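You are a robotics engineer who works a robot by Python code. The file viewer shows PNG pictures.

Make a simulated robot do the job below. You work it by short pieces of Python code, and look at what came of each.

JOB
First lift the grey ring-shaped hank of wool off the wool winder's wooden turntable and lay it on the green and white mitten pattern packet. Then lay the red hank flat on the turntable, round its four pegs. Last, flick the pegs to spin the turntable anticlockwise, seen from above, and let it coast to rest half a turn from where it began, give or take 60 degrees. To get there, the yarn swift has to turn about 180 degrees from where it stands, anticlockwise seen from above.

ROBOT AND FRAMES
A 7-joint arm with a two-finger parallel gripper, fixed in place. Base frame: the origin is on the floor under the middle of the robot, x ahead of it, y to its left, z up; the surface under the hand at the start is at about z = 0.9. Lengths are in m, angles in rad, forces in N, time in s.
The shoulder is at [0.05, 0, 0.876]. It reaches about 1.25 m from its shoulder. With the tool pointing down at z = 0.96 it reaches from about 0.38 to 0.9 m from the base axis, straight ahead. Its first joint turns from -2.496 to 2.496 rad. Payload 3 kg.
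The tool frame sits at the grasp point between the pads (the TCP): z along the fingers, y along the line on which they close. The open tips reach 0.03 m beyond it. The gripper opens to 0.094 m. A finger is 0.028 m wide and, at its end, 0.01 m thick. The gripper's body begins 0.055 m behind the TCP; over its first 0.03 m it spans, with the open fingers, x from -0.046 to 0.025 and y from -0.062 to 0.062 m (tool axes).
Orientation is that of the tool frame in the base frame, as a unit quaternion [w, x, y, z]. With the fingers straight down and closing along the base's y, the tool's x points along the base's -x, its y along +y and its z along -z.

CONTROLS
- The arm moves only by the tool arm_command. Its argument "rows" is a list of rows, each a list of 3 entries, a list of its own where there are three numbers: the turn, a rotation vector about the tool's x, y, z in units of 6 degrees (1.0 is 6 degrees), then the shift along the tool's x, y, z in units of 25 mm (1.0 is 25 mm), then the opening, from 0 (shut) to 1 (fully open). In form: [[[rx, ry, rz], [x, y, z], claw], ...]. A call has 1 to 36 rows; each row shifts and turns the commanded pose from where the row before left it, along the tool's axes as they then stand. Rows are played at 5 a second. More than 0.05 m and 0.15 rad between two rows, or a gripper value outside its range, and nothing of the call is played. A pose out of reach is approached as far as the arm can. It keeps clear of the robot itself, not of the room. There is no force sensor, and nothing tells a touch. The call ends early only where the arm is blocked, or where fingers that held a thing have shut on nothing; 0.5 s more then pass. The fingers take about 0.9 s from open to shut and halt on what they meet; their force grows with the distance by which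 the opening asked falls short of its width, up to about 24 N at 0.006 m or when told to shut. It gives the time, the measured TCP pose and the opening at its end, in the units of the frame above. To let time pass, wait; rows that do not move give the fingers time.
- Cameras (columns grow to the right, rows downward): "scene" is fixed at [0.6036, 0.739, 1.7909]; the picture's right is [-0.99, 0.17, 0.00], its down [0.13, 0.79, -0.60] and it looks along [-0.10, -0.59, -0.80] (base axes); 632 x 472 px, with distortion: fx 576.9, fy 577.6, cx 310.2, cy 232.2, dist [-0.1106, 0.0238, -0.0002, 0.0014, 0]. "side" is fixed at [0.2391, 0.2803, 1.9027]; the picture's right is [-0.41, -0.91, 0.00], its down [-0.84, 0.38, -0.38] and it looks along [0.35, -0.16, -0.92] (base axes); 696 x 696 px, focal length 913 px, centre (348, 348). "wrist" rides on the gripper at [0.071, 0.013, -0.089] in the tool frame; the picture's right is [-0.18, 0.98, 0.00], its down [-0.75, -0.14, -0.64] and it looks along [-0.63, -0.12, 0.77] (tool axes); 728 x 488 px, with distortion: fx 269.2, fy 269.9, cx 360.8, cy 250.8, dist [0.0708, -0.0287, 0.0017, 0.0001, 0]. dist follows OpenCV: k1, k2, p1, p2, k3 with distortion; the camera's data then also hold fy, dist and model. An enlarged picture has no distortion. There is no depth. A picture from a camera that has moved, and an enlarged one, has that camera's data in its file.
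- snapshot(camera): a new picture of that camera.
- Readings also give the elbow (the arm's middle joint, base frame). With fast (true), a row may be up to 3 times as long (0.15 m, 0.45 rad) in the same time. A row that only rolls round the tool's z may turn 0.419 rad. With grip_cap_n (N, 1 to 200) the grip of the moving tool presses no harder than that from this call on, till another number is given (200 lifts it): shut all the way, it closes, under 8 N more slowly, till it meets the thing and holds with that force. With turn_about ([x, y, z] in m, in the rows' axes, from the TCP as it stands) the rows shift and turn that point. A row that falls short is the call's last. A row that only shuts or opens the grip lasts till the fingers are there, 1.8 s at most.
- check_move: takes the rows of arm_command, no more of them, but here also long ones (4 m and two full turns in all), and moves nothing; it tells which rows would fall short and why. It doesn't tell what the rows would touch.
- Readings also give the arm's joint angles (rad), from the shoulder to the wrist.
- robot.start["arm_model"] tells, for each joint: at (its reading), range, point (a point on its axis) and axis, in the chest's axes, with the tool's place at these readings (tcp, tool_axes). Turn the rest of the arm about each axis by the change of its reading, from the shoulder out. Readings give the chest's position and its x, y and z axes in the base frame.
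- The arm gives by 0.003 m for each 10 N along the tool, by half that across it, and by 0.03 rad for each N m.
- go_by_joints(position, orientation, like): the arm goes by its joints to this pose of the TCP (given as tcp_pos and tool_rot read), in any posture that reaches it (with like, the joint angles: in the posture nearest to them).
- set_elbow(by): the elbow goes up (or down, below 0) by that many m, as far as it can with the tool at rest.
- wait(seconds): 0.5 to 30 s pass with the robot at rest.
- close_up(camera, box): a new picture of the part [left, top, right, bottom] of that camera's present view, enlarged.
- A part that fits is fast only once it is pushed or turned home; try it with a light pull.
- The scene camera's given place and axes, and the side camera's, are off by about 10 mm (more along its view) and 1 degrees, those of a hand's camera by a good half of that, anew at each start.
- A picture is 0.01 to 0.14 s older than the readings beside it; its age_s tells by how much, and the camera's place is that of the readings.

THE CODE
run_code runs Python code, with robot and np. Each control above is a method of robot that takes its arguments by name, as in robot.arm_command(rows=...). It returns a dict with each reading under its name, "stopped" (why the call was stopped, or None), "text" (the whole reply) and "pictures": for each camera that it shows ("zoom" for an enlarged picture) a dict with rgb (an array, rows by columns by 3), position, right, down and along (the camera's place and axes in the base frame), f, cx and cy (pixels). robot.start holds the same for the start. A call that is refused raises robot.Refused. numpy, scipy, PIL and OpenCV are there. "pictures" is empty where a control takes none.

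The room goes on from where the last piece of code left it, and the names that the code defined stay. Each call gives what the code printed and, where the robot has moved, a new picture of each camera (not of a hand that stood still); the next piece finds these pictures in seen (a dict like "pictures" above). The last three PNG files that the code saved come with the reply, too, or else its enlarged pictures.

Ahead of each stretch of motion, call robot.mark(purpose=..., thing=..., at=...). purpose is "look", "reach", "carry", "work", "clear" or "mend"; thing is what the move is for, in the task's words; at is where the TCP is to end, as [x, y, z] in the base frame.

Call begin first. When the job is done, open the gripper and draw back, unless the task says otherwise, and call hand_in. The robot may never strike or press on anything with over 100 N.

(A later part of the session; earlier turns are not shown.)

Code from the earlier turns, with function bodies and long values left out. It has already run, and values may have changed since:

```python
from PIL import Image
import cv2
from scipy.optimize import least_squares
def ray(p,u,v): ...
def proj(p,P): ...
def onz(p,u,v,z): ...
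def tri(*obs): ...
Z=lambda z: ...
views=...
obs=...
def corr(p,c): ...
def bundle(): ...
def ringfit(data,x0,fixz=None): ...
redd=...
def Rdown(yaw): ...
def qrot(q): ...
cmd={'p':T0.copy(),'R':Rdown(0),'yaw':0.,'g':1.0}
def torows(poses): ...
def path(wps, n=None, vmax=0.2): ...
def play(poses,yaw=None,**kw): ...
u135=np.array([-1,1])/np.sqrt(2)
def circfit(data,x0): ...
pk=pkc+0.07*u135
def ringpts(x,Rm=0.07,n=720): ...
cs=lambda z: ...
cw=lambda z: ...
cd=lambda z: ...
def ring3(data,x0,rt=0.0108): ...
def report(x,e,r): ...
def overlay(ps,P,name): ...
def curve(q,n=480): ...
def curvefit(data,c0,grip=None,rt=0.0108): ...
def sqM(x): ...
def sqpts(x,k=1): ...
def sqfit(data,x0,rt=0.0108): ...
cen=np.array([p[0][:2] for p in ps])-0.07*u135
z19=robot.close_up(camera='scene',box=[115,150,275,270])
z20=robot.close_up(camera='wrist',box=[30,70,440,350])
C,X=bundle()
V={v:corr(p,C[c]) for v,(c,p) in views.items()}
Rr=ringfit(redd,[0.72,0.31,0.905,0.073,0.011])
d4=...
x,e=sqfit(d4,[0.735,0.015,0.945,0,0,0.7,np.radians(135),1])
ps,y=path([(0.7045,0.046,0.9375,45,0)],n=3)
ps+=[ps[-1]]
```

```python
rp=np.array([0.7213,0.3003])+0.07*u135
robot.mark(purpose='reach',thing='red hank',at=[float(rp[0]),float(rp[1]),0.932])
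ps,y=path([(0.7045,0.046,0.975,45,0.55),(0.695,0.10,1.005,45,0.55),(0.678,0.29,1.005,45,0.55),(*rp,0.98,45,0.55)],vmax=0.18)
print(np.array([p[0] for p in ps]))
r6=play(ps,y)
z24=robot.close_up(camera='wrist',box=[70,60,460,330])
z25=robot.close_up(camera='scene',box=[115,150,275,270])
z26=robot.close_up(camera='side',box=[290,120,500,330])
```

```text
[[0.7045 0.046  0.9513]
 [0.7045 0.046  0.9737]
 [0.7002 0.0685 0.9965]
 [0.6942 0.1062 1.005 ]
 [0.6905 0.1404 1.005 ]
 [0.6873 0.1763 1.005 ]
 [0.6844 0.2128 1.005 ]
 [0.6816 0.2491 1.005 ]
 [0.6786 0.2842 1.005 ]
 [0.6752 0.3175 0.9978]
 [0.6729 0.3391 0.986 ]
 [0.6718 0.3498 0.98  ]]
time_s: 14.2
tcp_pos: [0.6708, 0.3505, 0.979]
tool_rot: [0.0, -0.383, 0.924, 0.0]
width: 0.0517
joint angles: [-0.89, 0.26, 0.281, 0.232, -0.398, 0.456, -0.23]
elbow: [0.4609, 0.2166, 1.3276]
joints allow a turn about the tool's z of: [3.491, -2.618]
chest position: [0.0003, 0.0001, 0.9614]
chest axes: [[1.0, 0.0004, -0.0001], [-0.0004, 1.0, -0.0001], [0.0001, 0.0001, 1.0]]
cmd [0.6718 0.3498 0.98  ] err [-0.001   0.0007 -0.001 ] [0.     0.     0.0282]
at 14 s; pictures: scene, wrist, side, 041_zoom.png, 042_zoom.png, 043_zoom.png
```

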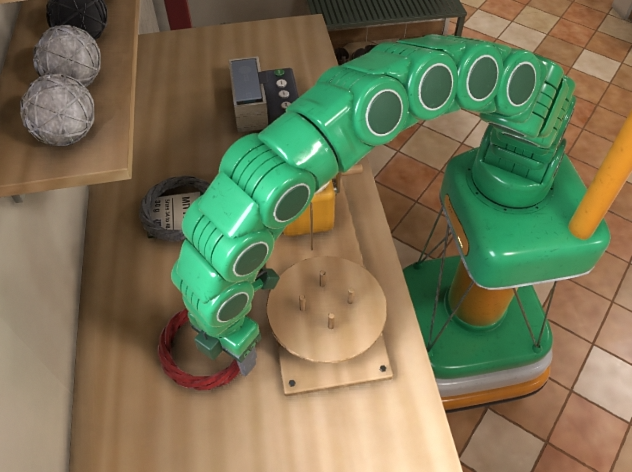

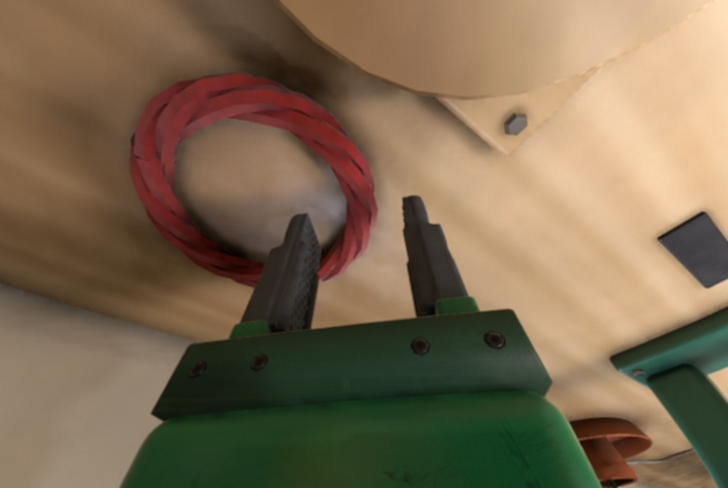

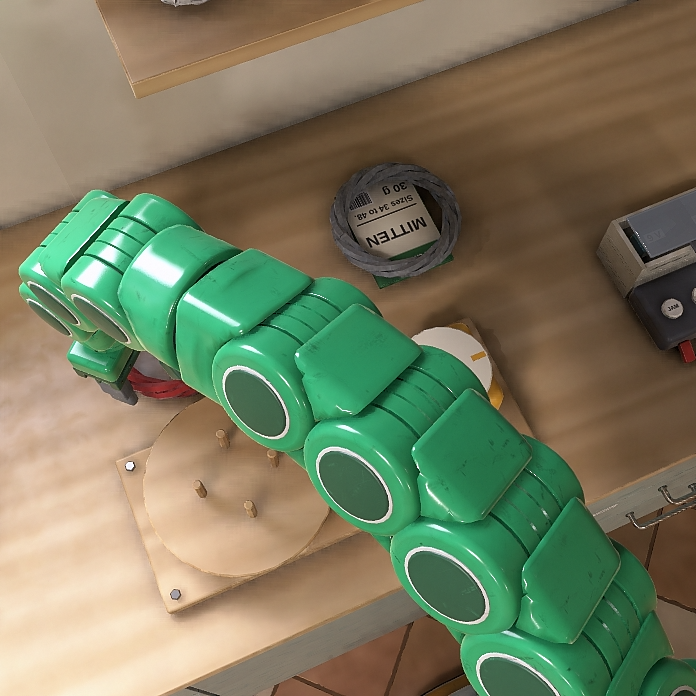

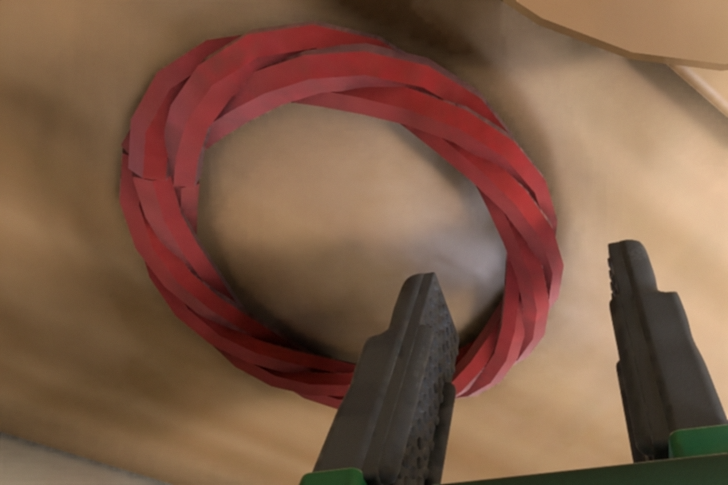

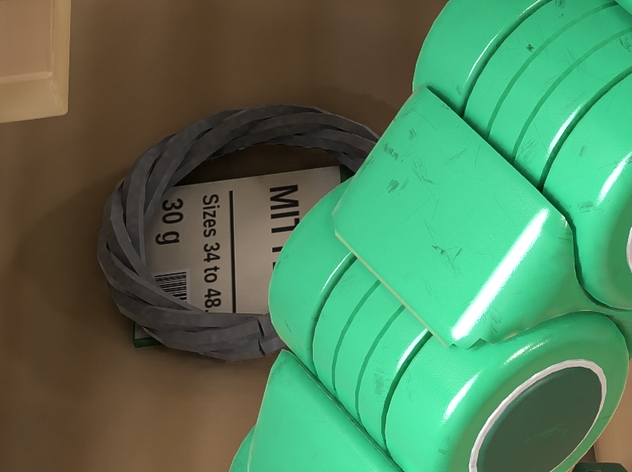

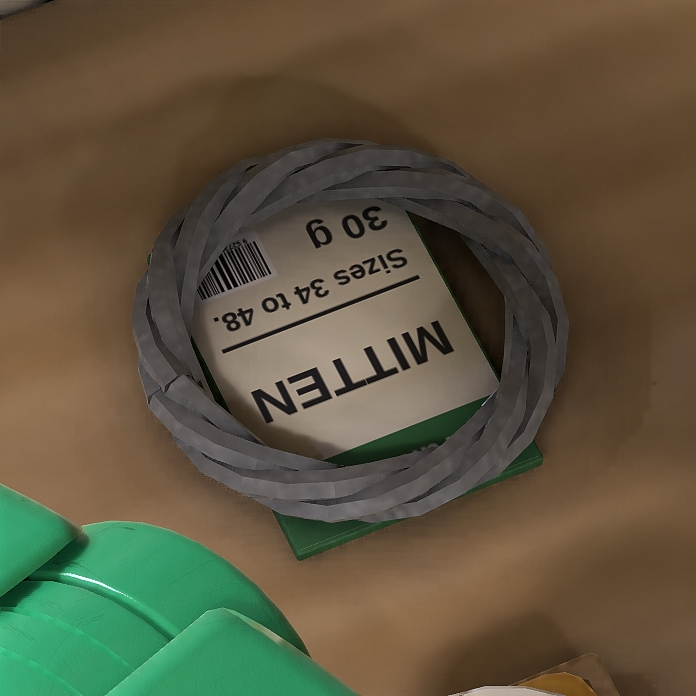

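```python
V['W8']=cw(z24)
redd['W8']=[(120,190),(131,118),(160,70),(240,36),(315,24),(390,43),(490,105),(545,180),(563,265),(540,340),(480,391),(147,270),(200,335),(275,386),(198,220),(205,150),(290,103),(400,124),(475,182),(506,255),(500,305),(235,300),(295,345)]
Rr=ringfit(redd,[0.72,0.30,0.909,0.07,0.011]);print(Rr)
rc=Rr[0][:2];assert np.linalg.norm(rc-[0.7213,0.3003])<0.004 and abs(Rr[0][2]-0.909)<0.003
rp=rc+0.07*u135
ps,y=path([(rp[0]+0.0005,rp[1]-0.0003,Rr[0][2]+0.0225,45,0.55)],vmax=0.1)
ps+=[ps[-1],(ps[-1][0],ps[-1][1],0.176)]+[(ps[-1][0],ps[-1][1],0.176)]*2
r7=play(ps,y)
```

```text
(array([0.7213, 0.3   , 0.9096, 0.0701, 0.0107]), np.float64(0.0008623899923442278))
time_s: 19.2
tcp_pos: [0.6725, 0.3493, 0.9332]
tool_rot: [-0.002, -0.383, 0.924, 0.001]
width: 0.0198
joint angles: [-0.873, 0.274, 0.284, 0.25, -0.391, 0.422, -0.223]
elbow: [0.4725, 0.2193, 1.3034]
joints allow a turn about the tool's z of: [3.142, -2.793]
chest position: [0.0003, 0.0001, 0.9614]
chest axes: [[1.0, 0.0004, -0.0001], [-0.0004, 1.0, -0.0001], [0.0001, 0.0001, 1.0]]
cmd [0.6723 0.3492 0.9321] err [0.0002 0.0001 0.0011] [0.0182 0.2555 0.0282]
at 19 s; pictures: scene, wrist, side
```

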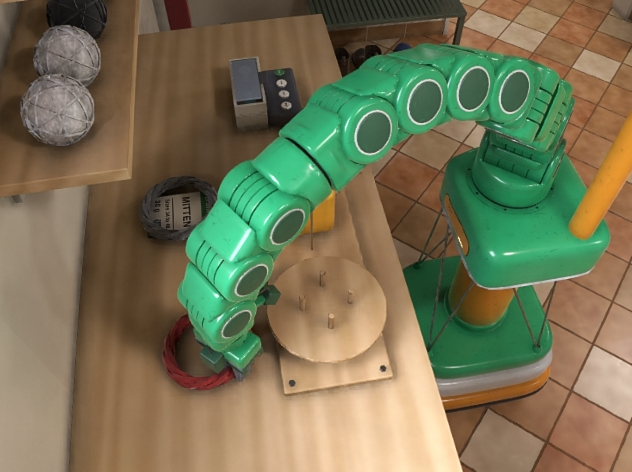

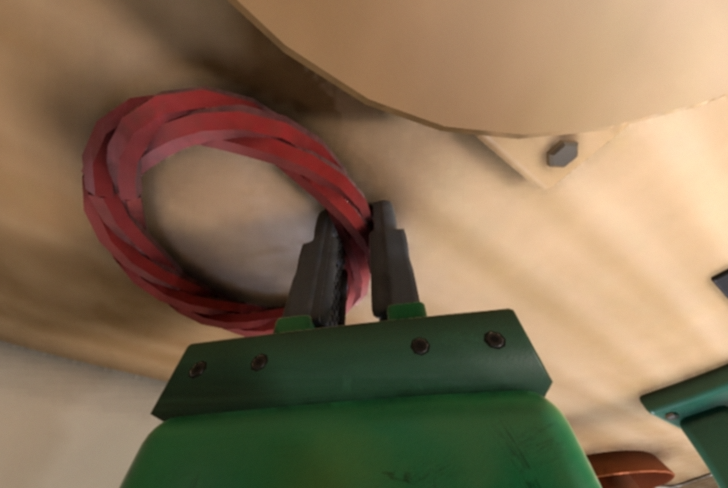

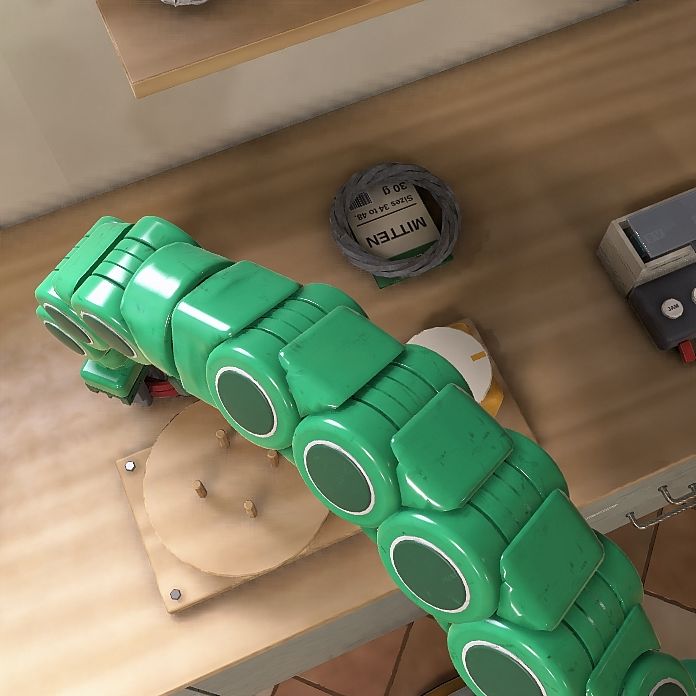

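```python
TC=np.array([0.5113,0.2897])
robot.mark(purpose='carry',thing='red hank onto the turntable, round its pegs',at=[0.468,0.333,0.998])
ps,y=path([(cmd['p'][0],cmd['p'][1],0.99,45,0.176),(0.657,0.348,1.045,45,0.176)],vmax=0.13)
r8=play(ps,y)
z27=robot.close_up(camera='wrist',box=[60,60,450,350])
```

```text
time_s: 21.4
tcp_pos: [0.6559, 0.3484, 1.0451]
tool_rot: [0.001, -0.382, 0.924, -0.001]
width: 0.0176
joint angles: [-0.864, 0.234, 0.241, 0.225, -0.368, 0.494, -0.215]
elbow: [0.4372, 0.2089, 1.373]
joints allow a turn about the tool's z of: [3.142, -2.793]
chest position: [0.0003, 0.0001, 0.9614]
chest axes: [[1.0, 0.0004, -0.0001], [-0.0004, 1.0, -0.0001], [0.0001, 0.0001, 1.0]]
cmd [0.657 0.348 1.045] err [-0.0011  0.0004  0.0001] [-0.062  -0.1497 -0.0776]
at 21 s; pictures: scene, wrist, side, 048_zoom.png
```

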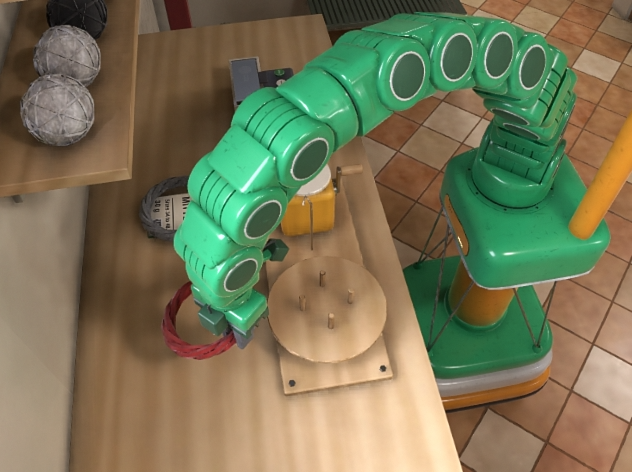

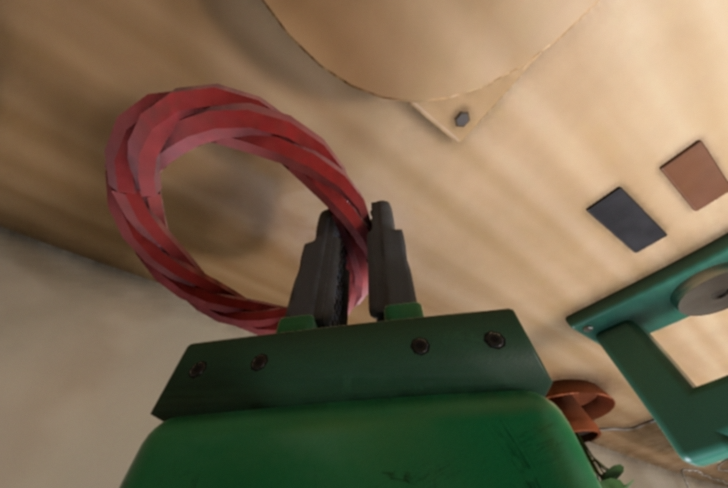

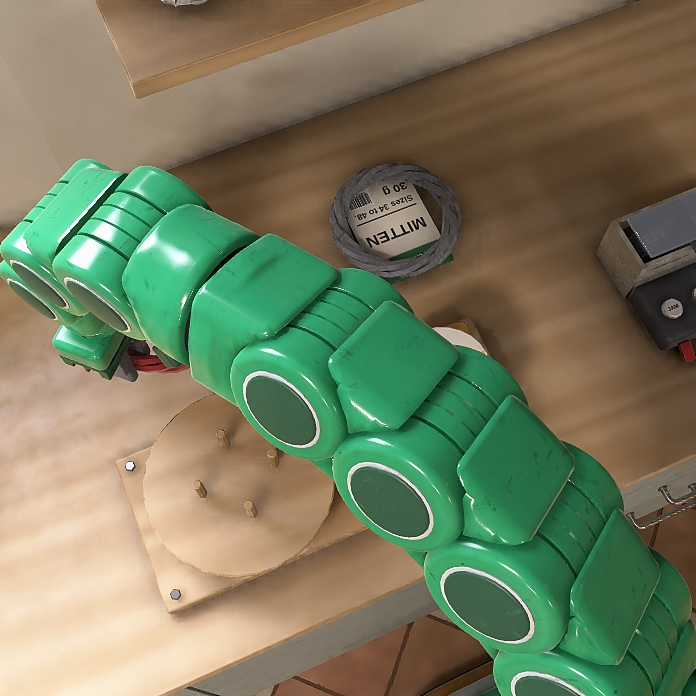

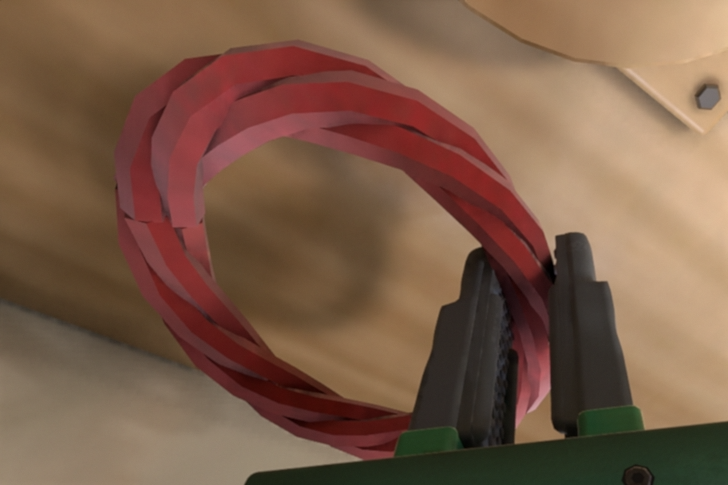

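```python
tp=TC+0.061*u135
ps,y=path([(0.61,0.345,1.068,45,0.176),(0.51,0.336,1.068,45,0.176),(tp[0]+0.0007,tp[1]-0.0004,1.057,45,0.176)],vmax=0.16)
r9=play(ps,y)
z28=robot.close_up(camera='wrist',box=[60,60,450,350])
z29=robot.close_up(camera='scene',box=[260,220,410,340])
```

```text
time_s: 23.6
tcp_pos: [0.4679, 0.331, 1.0572]
tool_rot: [0.0, -0.381, 0.924, -0.001]
width: 0.0173
joint angles: [-0.841, 0.096, 0.185, 0.419, -0.384, 0.396, 0.098]
elbow: [0.3189, 0.1524, 1.4416]
joints allow a turn about the tool's z of: [3.491, -3.316]
chest position: [0.0003, 0.0001, 0.9614]
chest axes: [[1.0, 0.0004, -0.0001], [-0.0004, 1.0, -0.0001], [0.0001, 0.0001, 1.0]]
cmd [0.4689 0.3324 1.057 ] err [-0.001  -0.0014  0.0002] [-0.1059 -0.0439 -0.1836]
at 24 s; pictures: scene, wrist, side, 051_zoom.png, 052_zoom.png
```

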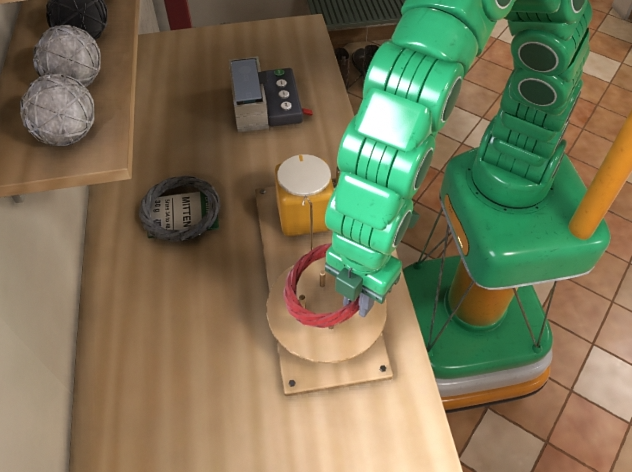

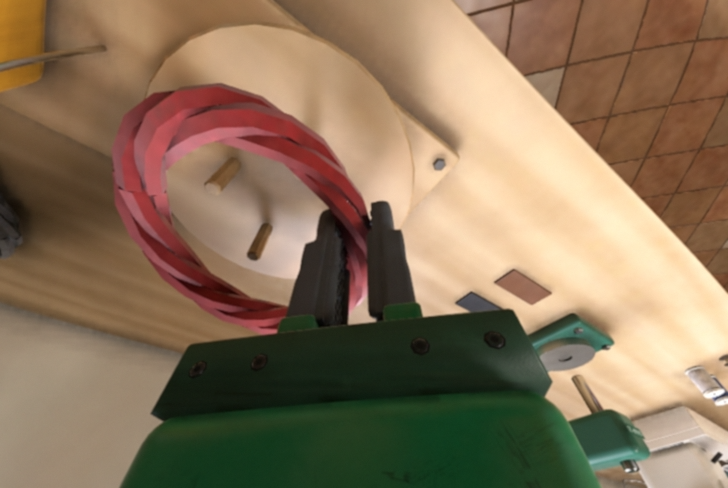

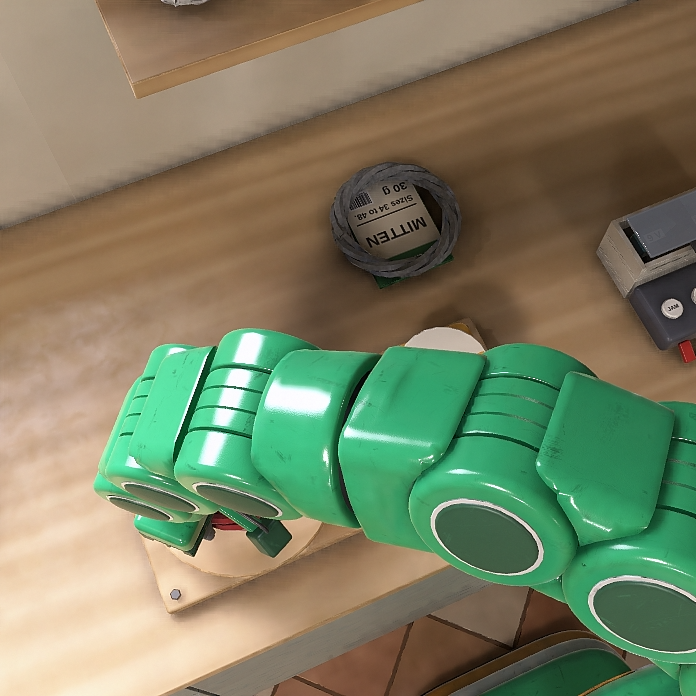

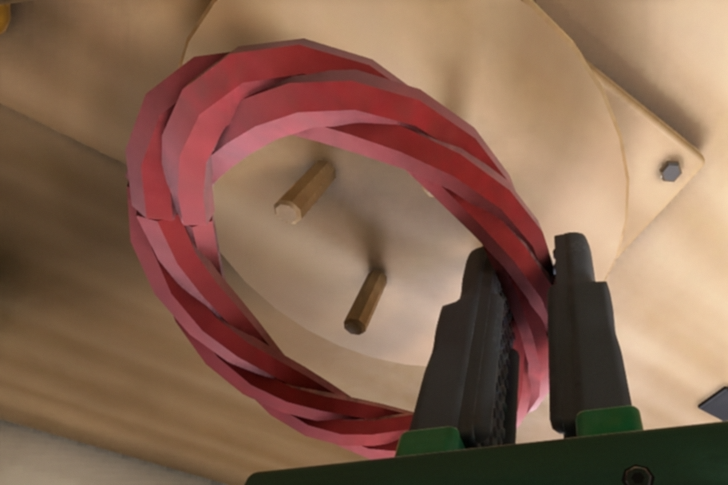

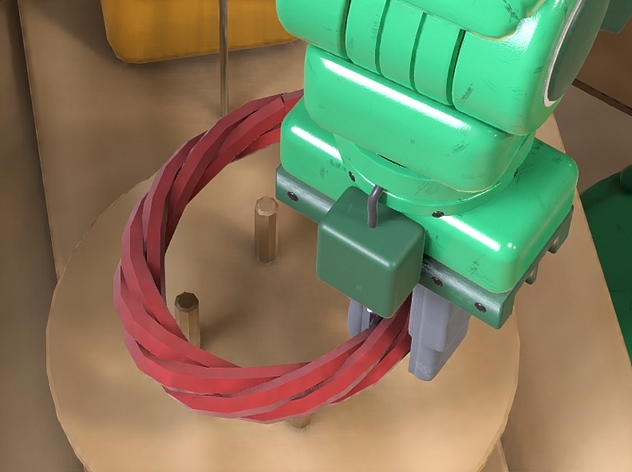

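```python
d9=[(cs(z29),[(275,95),(232,110),(180,148),(128,225),(113,300),(130,360),(180,403),(265,423),(330,405),(380,378)],[(270,146),(228,165),(185,210),(164,262),(168,312),(195,345),(240,367),(300,363),(345,343)]),
(cw(z28),[(125,160),(144,97),(190,58),(245,45),(302,38),(370,59),(470,125),(510,180),(131,240),(180,325),(240,398),(300,437),(360,456)],[(213,185),(250,155),(293,135),(345,151),(402,170),(445,208),(221,270),(280,353),(345,397),(395,409)])]
x,e=sqfit(d9,[0.51,0.29,1.035,0,0,0.8,np.radians(135),1]);print(x,e,np.degrees(x[[3,4,6]]))
P=sqpts(x);print(P[:,2].min(),P[:,2].max())
for n in['p_near','p_right','p_far','p_left']: print(n,np.linalg.norm(P[:,:2]-X[n][:2],axis=1).min()-0.0095-0.005)
```

```text
[ 0.5082  0.2924  1.0388 -0.0201 -0.0052  0.7779  2.3168  1.0108] 0.0006455196374374388 [ -1.1526  -0.3003 132.7415]
1.0376271530991779 1.0400580613794208
p_near 0.010156772593547896
p_right 0.0013081146829408028
p_far 0.002009199249872212
p_left 0.008632936579524388
at 24 s; pictures: none, as the robot has not moved
```

```python
tx,ty=cmd['p'][0]+0.003,cmd['p'][1]-0.0036
ps,y=path([(tx,ty,1.045,45,0.176),(tx,ty,0.9985,45,0.176)],vmax=0.06)
ps+=[ps[-1]]
r10=play(ps,y)
z30=robot.close_up(camera='wrist',box=[60,60,450,350])
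z31=robot.close_up(camera='scene',box=[260,245,410,365])
```

```text
time_s: 25.3
tcp_pos: [0.4703, 0.3304, 0.998]
tool_rot: [0.001, -0.382, 0.924, 0.0]
width: 0.0168
joint angles: [-0.803, 0.115, 0.176, 0.447, -0.389, 0.34, 0.106]
elbow: [0.3399, 0.1692, 1.4131]
joints allow a turn about the tool's z of: [3.665, -3.316]
chest position: [0.0003, 0.0001, 0.9614]
chest axes: [[1.0, 0.0004, -0.0001], [-0.0004, 1.0, -0.0001], [0.0001, 0.0001, 1.0]]
cmd [0.4719 0.3288 0.9985] err [-0.0016  0.0016 -0.0005] [ 0.0439 -0.1059 -0.0776]
at 25 s; pictures: scene, wrist, side, 055_zoom.png, 056_zoom.png
```

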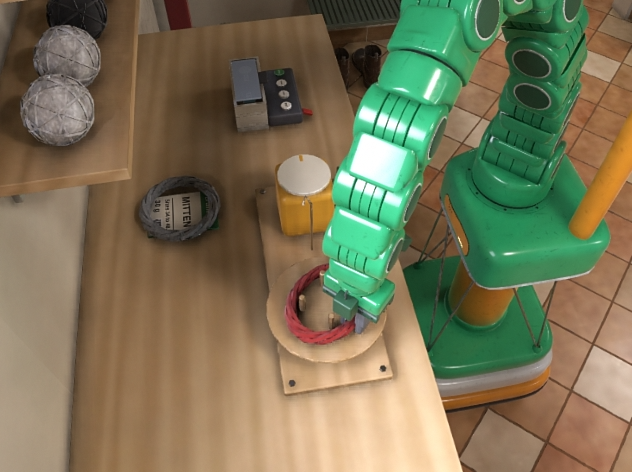

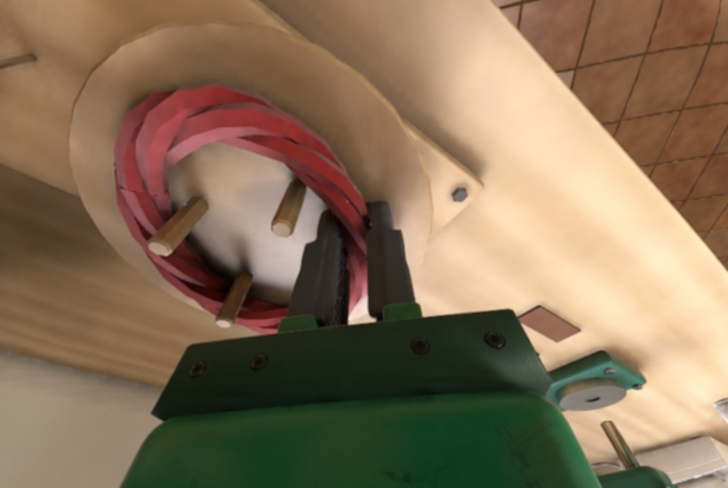

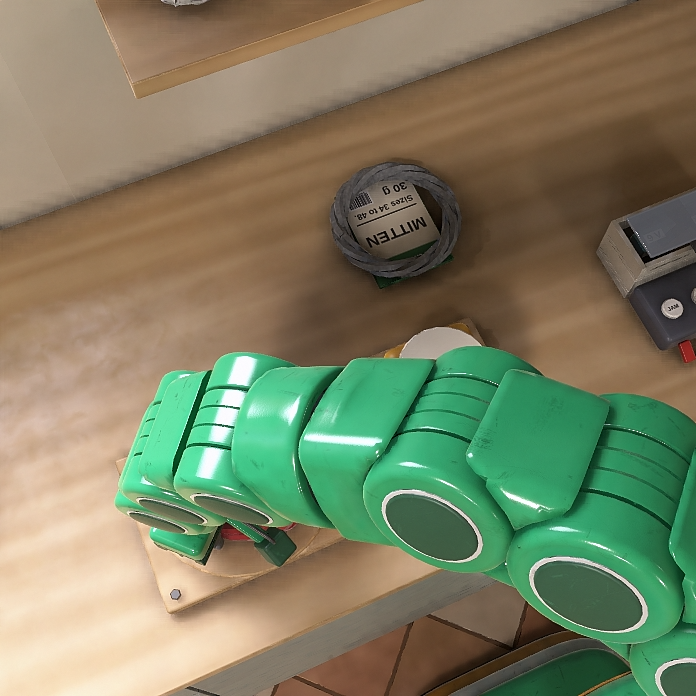

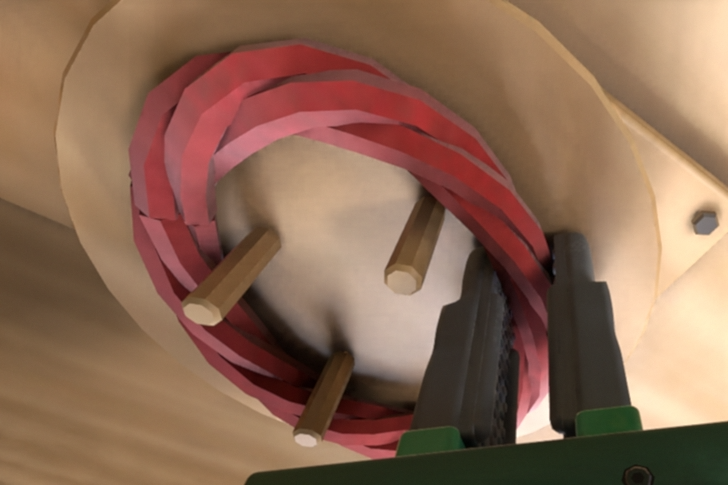

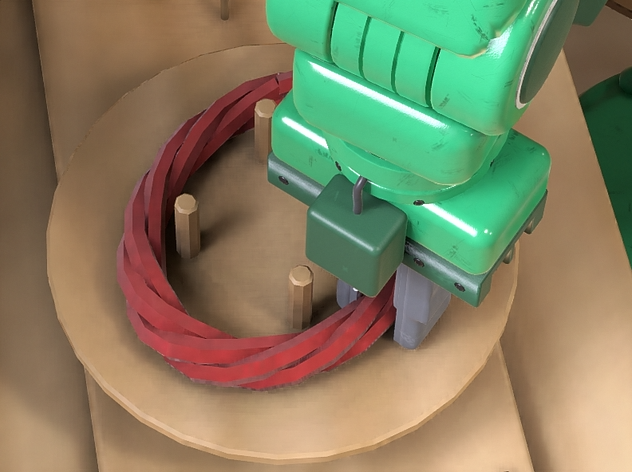

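```python
p0=cmd['p'].copy();R=cmd['R'];U=np.r_[u135,0]
ps=[(p0,R,0.29)]+[(p0+U*s,R,0.29) for s in(0.001,0.002,0.004,0.008,0.012,0.0145)]
r11=play(ps,45)
robot.mark(purpose='clear',thing='red hank',at=[0.463,0.35,1.027])
p1=cmd['p'].copy()
ps=[(p1+[0,0,0.002],R,0.42),(p1+[0,0,0.012],R,0.42),(p1+[0,0,0.026],R,0.42),(p1+[0,0,0.036],Rdown(43),0.42)]
pe=np.array([0.4645,0.35,1.027]);pa=p1+[0,0,0.040]
for k,(f,yw,g) in enumerate([(0.05,37,0.42),(0.2,29,0.32),(0.4,21,0.2),(0.6,13,0.08),(0.85,5,0),(1,0,0)]):
    ps.append((pa+(pe-pa)*f,Rdown(yw),g))
r12=play(ps,0)
z32=robot.close_up(camera='wrist',box=[60,60,450,350])
z33=robot.close_up(camera='scene',box=[260,245,410,365])
```

```text
time_s: 27.3
tcp_pos: [0.4602, 0.3402, 0.9984]
tool_rot: [0.001, -0.382, 0.924, -0.001]
width: 0.027
joint angles: [-0.82, 0.115, 0.168, 0.45, -0.374, 0.339, 0.126]
elbow: [0.3352, 0.1777, 1.4121]
joints allow a turn about the tool's z of: [3.491, -3.491]
chest position: [0.0002, 0.0001, 0.9614]
chest axes: [[1.0, 0.0004, -0.0001], [-0.0004, 1.0, -0.0001], [0.0001, 0.0001, 1.0]]
cmd [0.4616 0.3391 0.9985] err [-0.0014  0.0011 -0.0001] [-0.062  -0.1497 -0.0776]
time_s: 29.8
tcp_pos: [0.4635, 0.3505, 1.027]
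tool_rot: [0.002, 0.0, 1.0, 0.0]
width: 0.018
joint angles: [-0.747, 0.115, 0.051, 0.433, -0.112, 0.356, 0.768]
elbow: [0.3062, 0.202, 1.4338]
joints allow a turn about the tool's z of: [2.793, -4.189]
chest position: [0.0002, 0.0001, 0.9614]
chest axes: [[1.0, 0.0004, 0.0], [-0.0004, 1.0, -0.0001], [0.0, 0.0001, 1.0]]
cmd [0.4645 0.35   1.027 ] err [-0.001   0.0005  0.    ] [ 0.     -0.2292  0.    ]
at 30 s; pictures: scene, wrist, side, 060_zoom.png, 061_zoom.png
```

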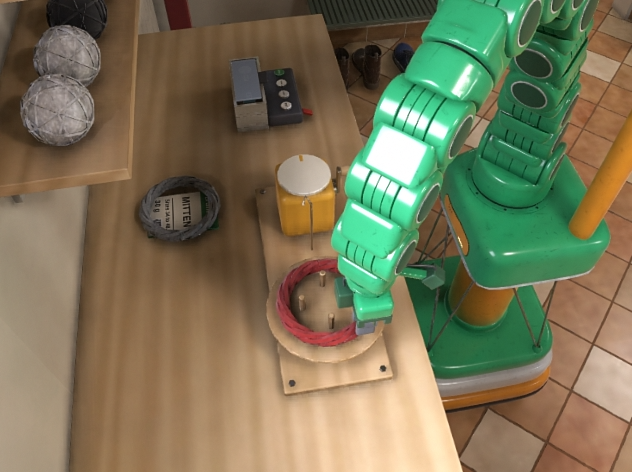

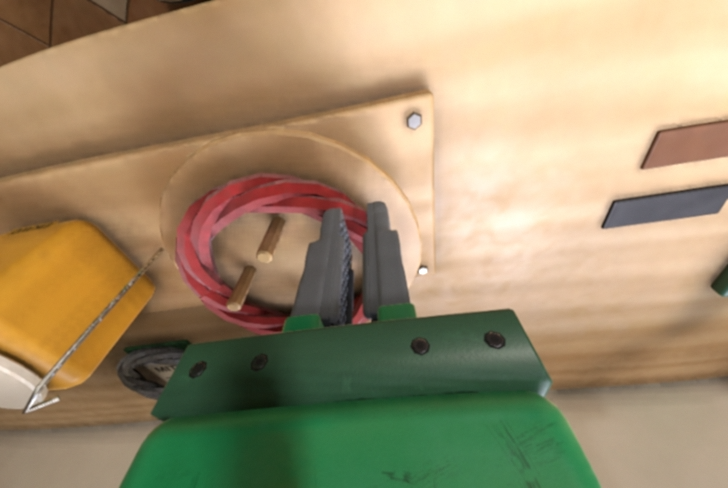

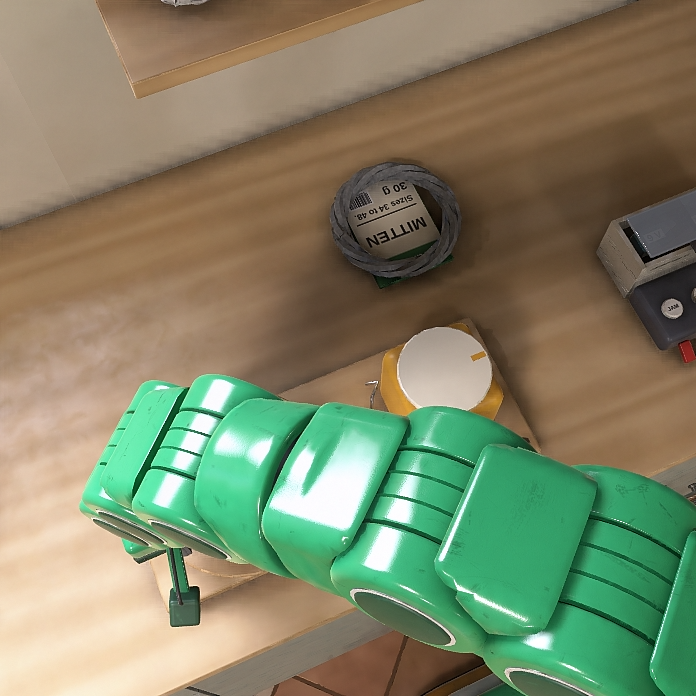

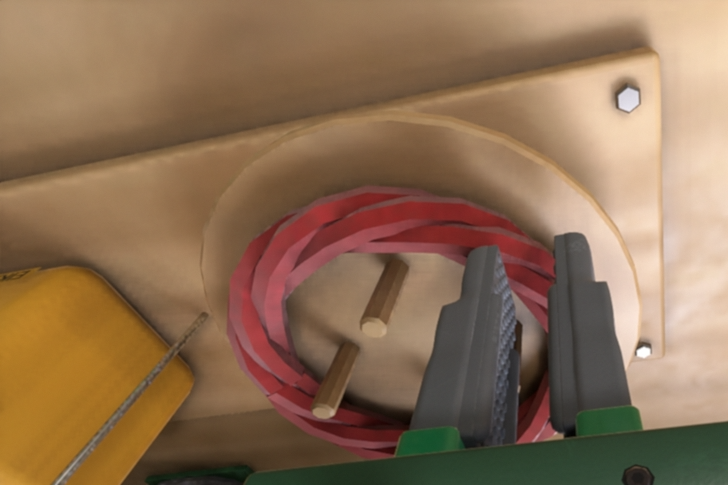

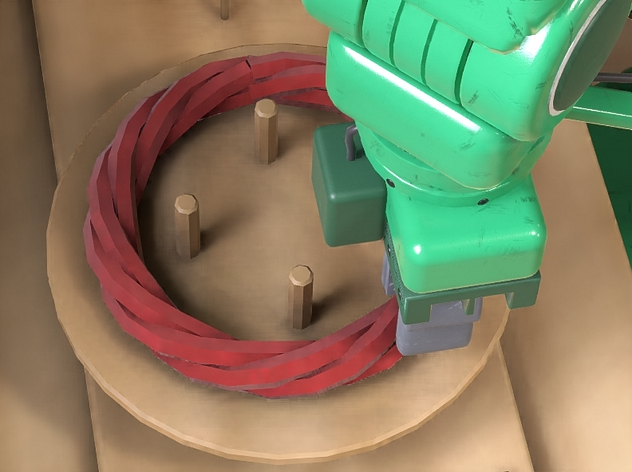

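```python
views['W9']=('wrist',Z(z30));views['W10']=('wrist',Z(z32));views['c33']=('scene',Z(z33))
for n in['p_near','p_right','p_far','p_left','boltnear','boltfar']: print(n,proj(cw(z30),X[n]),proj(cw(z32),X[n]),proj(cs(z33),X[n]))
V={v:corr(p,C[c]) for v,(c,p) in views.items()}
print(tri((V['W9'],402,280),(V['W10'],373,327),(V['W5'],340,245),(V['B'],377,146)))
dd={'W10':[(228,325),(231,280),(255,240),(315,200),(365,186),(425,190),(500,215),(245,375),(280,418),(340,451),(284,310),(300,283),(345,253),(400,252),(440,254),(296,355)],
'c33':[(83,238),(90,180),(120,125),(165,90),(210,62),(275,53),(106,310),(165,365),(270,398),(350,383),(137,200),(155,160),(205,118),(250,104),(300,106),(147,265),(178,310),(240,340),(320,340),(360,318)]}
print(ringfit(dd,[0.511,0.29,0.976,0.07,0.011]))
def ang(P): return np.degrees(np.arctan2(P[1]-TC[1],P[0]-TC[0]))
print('seam',ang(onz(V['c33'],249,68,0.985)))
print([ang(onz(V['c33'],*uv,1.0035)) for uv in[(186,203),(265,107),(301,274)]])
T=np.array(r12['tcp_pos']);Rq=qrot(r12['tool_rot'])
for pt in([-.014,.019,.03],[.014,.019,.03]): print(proj(V['c33'],T+Rq.apply(pt)))
def flick(v,x=0.4648,z=1.0235,y_end=0.245):
    y=cmd['p'][1];ps=[]
    while y>y_end:
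        y-=v*0.2;ps.append((np.array([x,y,z]),Rdown(0),0))
    ps.append((np.array([x-0.004,y-v*0.14,z+0.012]),Rdown(0),0))
    ps.append((np.array([x-0.012,y-v*0.2,z+0.032]),Rdown(0),0))
    return ps
ps=flick(0.11,y_end=0.262);print(np.array([p[0] for p in ps]))
print(robot.check_move(rows=torows(ps))['text'])
```

```text
p_near [[398.485 275.437]] [[373.5716 320.7485]] [[378.1032 175.1097]]
p_right [[197.7815 307.1766]] [[323.2119 404.8421]] [[265.5653 107.1915]]
p_far [[304.8581 434.1493]] [[444.1803 449.2308]] [[185.556  202.8649]]
p_left [[463.285  414.7986]] [[507.5041 381.0652]] [[301.186  273.8189]]
boltnear [[704.4415 221.4168]] [[628.32    92.0714]] [[503.1621 483.3971]]
boltfar [[517.7998 405.5616]] [[643.9858 346.0841]] [[145.5528 540.9284]]
(array([0.4715, 0.2904, 1.0049]), [0.0007, 0.0013, 0.001, 0.0006])
(array([0.5131, 0.2905, 0.9825, 0.0702, 0.0107]), np.float64(0.0009399275533489664))
seam -88.94472874710532
[np.float64(0.11804595752952937), np.float64(-89.67333173799453), np.float64(90.23649965139548)]
[[403.3481 358.4075]]
[[473.021  347.8069]]
[[0.4648 0.328  1.0235]
 [0.4648 0.306  1.0235]
 [0.4648 0.284  1.0235]
 [0.4648 0.262  1.0235]
 [0.4608 0.2466 1.0355]
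 [0.4528 0.24   1.0555]]
every row is in reach
at 30 s; pictures: scene, wrist, side
```

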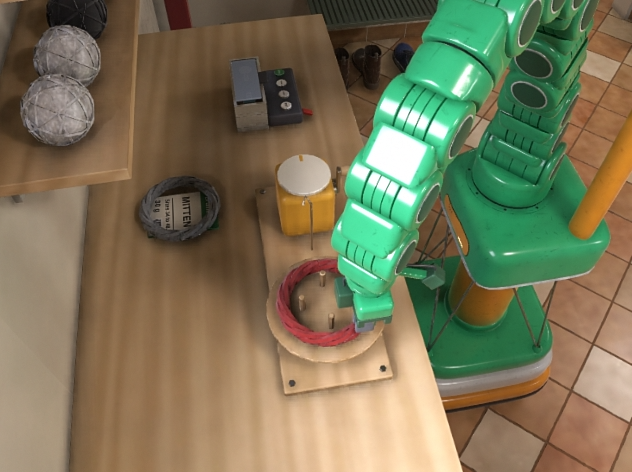

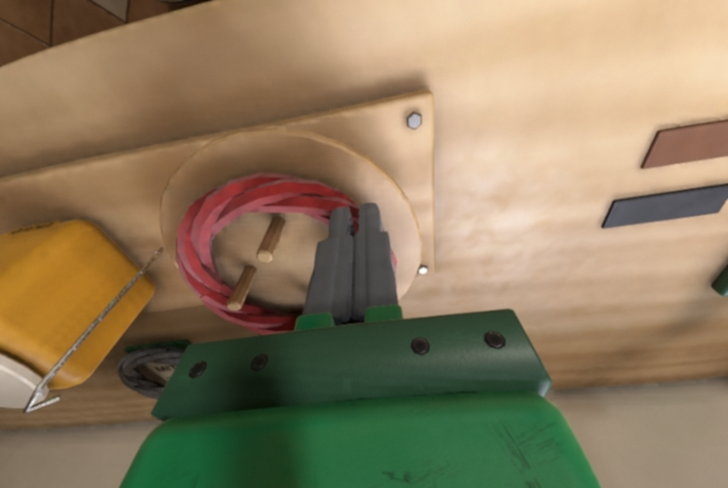

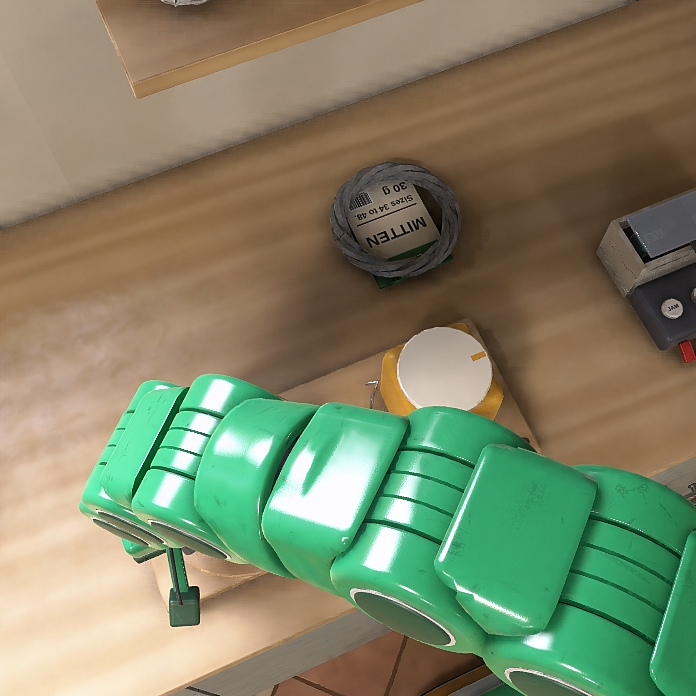

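```python
z34=robot.close_up(camera='wrist',box=[140,90,450,340])
z35=robot.close_up(camera='scene',box=[255,240,405,400])
print(Z(z34)['position'],Z(z34)['along'],Z(z32)['position'],Z(z32)['along'])
for n in['p_near','p_right','boltnear','boltfar','wirebase']: print(n,proj(cw(z34),X[n]))
```

```text
[0.3944 0.3624 1.1138] [ 0.6327 -0.1187 -0.7652] [0.3945 0.3616 1.1155] [ 0.6332 -0.1177 -0.765 ]
p_near [[295.9912 318.2239]]
p_right [[238.1168 414.9274]]
boltnear [[592.1631  52.9298]]
boltfar [[610.4171 346.1869]]
wirebase [[104.0187 303.0666]]
at 30 s; pictures: 065_zoom.png, 066_zoom.png
```

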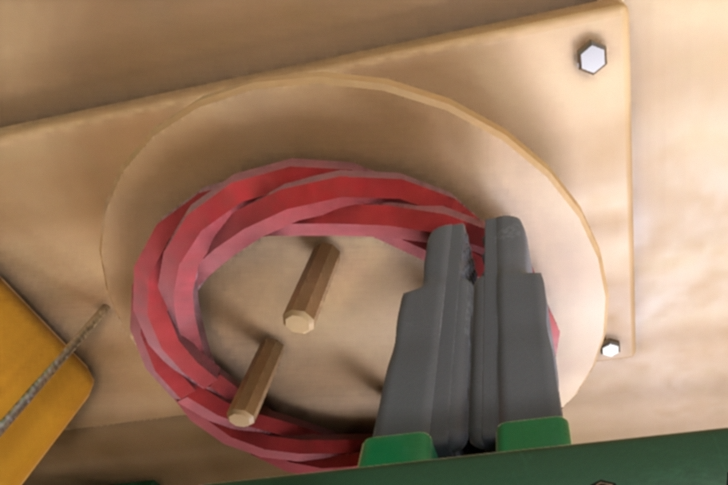

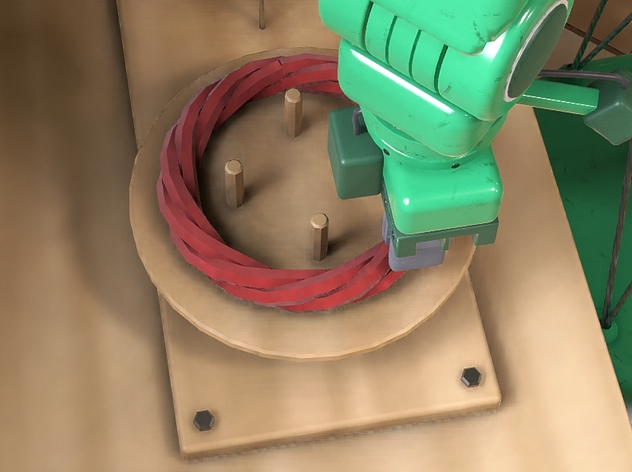

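```python
def anchor(p,pts):
    def res(c): 
        q=corr(p,c);return np.r_[np.concatenate([(proj(q,X[n])[0]-uv)/1.0 for n,uv in pts.items()]),c/[.0015,.0015,.0015,.005,.005,.005]]
    s=least_squares(res,np.zeros(6),x_scale=0.01);print('anchor',s.x,np.abs(s.fun[:-6]).max());return corr(p,s.x)
w=anchor(cw(z34),{'p_near':(299,323),'p_right':(241,420),'boltnear':(593,59),'boltfar':(612,350)})
print(w['position']-cw(z34)['position'])
dd=[(w,[(131,315),(135,265),(160,220),(230,177),(292,158),(360,163),(450,195),(146,368),(190,422),(255,458)],[(197,292),(220,265),(270,235),(330,236),(378,238),(208,348)]),
(cs(z35),[(158,190),(163,145),(190,100),(225,73),(255,59),(300,54),(175,245),(225,291),(295,311),(360,300)],[(197,170),(210,135),(245,104),(280,92),(325,94),(205,215),(230,249),(275,268),(330,269),(362,252)])]
x,e=ring3(dd,[0.511,0.29,0.976,0,0]);print(x,e,np.degrees(x[3:]))
x,e=sqfit(dd,[0.511,0.29,0.976,0,0,0.98,np.radians(135),1]);print(x,e)
print(tri((w,327,248),(V['B'],375,179)),tri((w,271,343),(V['B'],294,129)))
```

```text
anchor [-0.0004 -0.0008 -0.0006  0.0045 -0.0014  0.0013] 0.4888846094831365
[-0.0011 -0.0002 -0.    ]
[ 0.5129  0.2863  0.9752 -0.0143  0.005 ] 0.0006149750931514767 [-0.8197  0.2854]
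[ 0.5128  0.2865  0.9756 -0.0267  0.0028  0.9892  1.8105  1.0043] 0.0005809815409974204
(array([0.4702, 0.2887, 0.963 ]), [0.0007, 0.0007]) (array([0.5101, 0.2483, 0.9638]), [0.0003, 0.0003])
at 30 s; pictures: none, as the robot has not moved
```

```python
import time
ps=flick(0.11,x=0.4636,y_end=0.263)
robot.mark(purpose='work',thing='flick the pegs to spin the turntable anticlockwise',at=[float(a) for a in ps[-1][0]])
r13=play(ps,0)
film=[(r13['time_s'],r13['pictures']['scene'])] if 'scene' in r13['pictures'] else []
for i in range(16):
    s=robot.snapshot(camera='scene');film.append((s.get('time_s'),s['pictures']['scene']))
print(s['text'],[(t,p['age_s']) for t,p in film])
def top(p,z=1.0035,n=240,h=0.11):
    q=corr(p,C['scene']);g=np.linspace(h,-h,n);Xg,Yg=np.meshgrid(g,g,indexing='ij')
    uv=proj(q,np.stack([TC[0]+Xg.ravel(),TC[1]+Yg.ravel(),np.full(n*n,z)],1)).reshape(n,n,2).astype(np.float32)
    return cv2.remap(np.ascontiguousarray(p['rgb']),uv[...,0],uv[...,1],cv2.INTER_CUBIC)
def sheet(film,name):
    ims=[top(p) for t,p in film]
    while len(ims)%6: ims.append(ims[0]*0)
    Image.fromarray(np.vstack([np.hstack(ims[i:i+6]) for i in range(0,len(ims),6)])).save(name)
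sheet(film,'film.png')
```

```text
time_s: 32.2
tcp_pos: [0.4514, 0.2404, 1.0558]
tool_rot: [0.001, 0.0, 1.0, 0.001]
width: 0.0001
joint angles: [-0.606, 0.051, 0.093, 0.483, -0.211, 0.354, 0.682]
elbow: [0.2831, 0.1061, 1.4624]
joints allow a turn about the tool's z of: [2.967, -4.189]
chest position: [0.0002, 0.0001, 0.9614]
chest axes: [[1.0, 0.0004, -0.0001], [-0.0004, 1.0, -0.0001], [0.0001, 0.0001, 1.0]]
cmd [0.4516 0.24   1.0555] err [-0.0002  0.0004  0.0003] [ 0.1146 -0.1146  0.    ]
taken [(None, 0.093), (None, 0.093), (None, 0.093), (None, 0.093), (None, 0.093), (None, 0.093), (None, 0.093), (None, 0.093), (None, 0.093), (None, 0.093), (None, 0.093), (None, 0.093), (None, 0.093), (None, 0.093), (None, 0.093), (None, 0.093)]
at 32 s; pictures: scene, wrist, side, film.png
```

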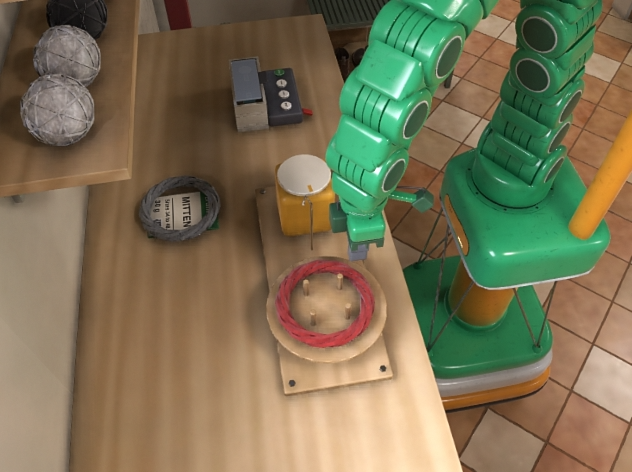

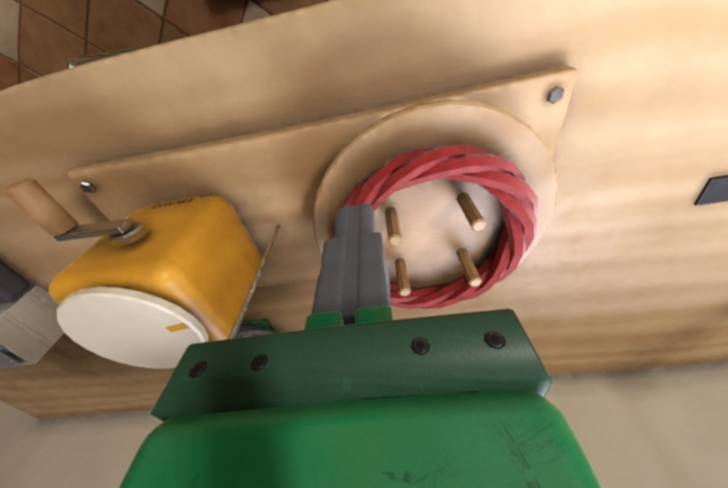

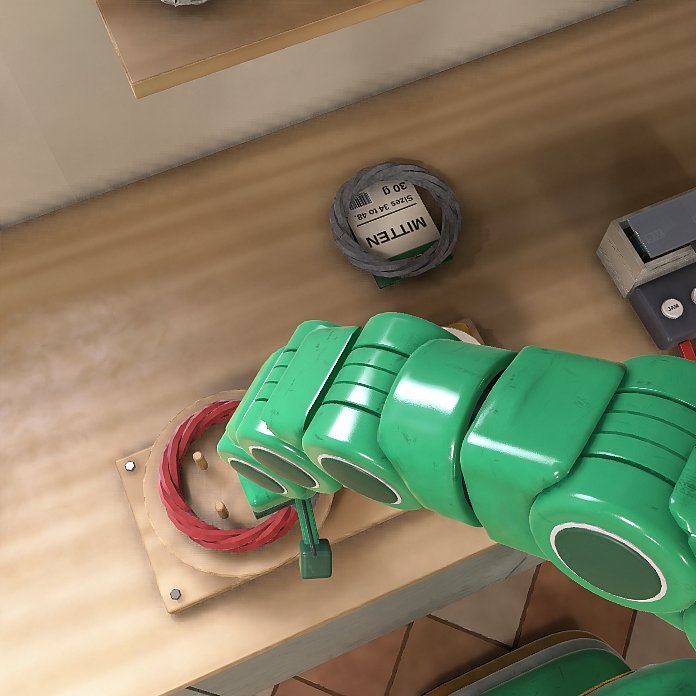

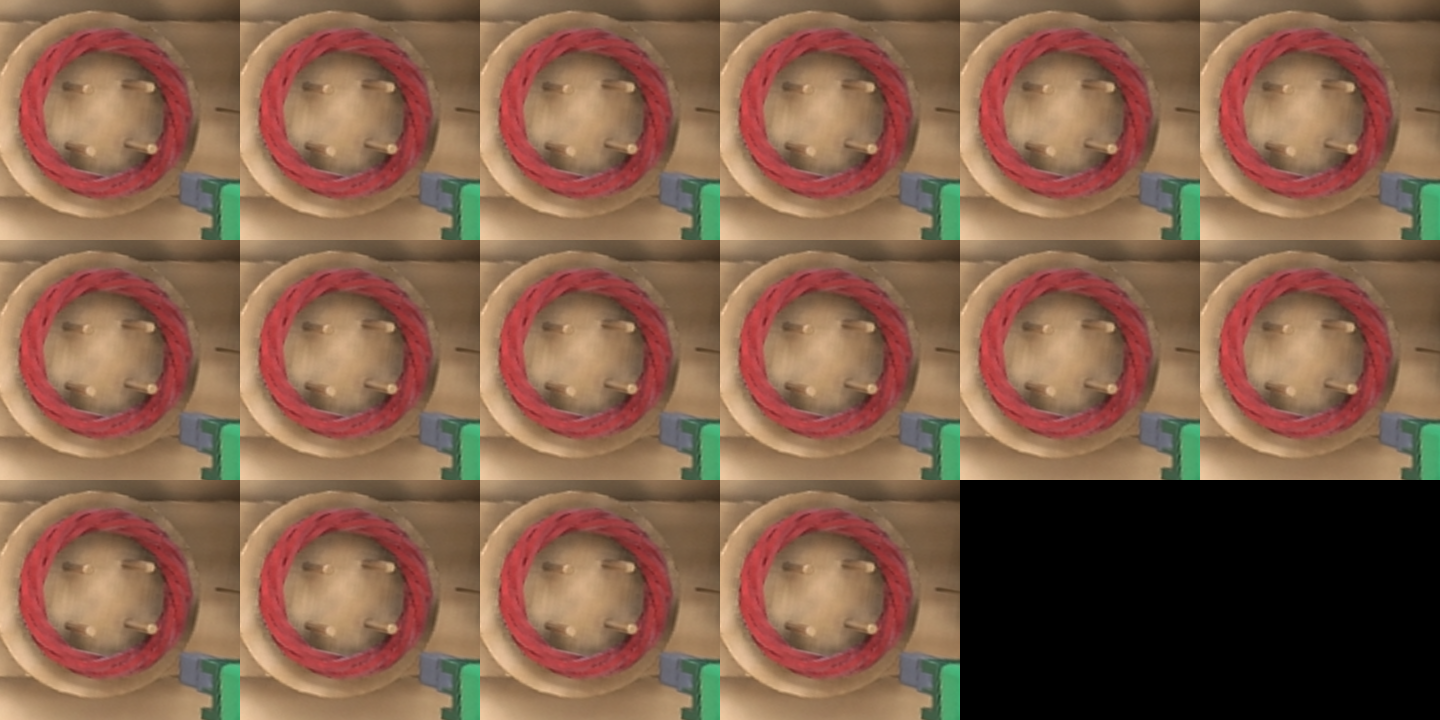

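```python
z36=robot.close_up(camera='scene',box=[265,250,390,360])
z37=robot.close_up(camera='wrist',box=[310,120,580,320])
z38=robot.close_up(camera='scene',box=[235,140,395,260])
```

```text
at 32 s; pictures: 085_zoom.png, 086_zoom.png, 087_zoom.png
```

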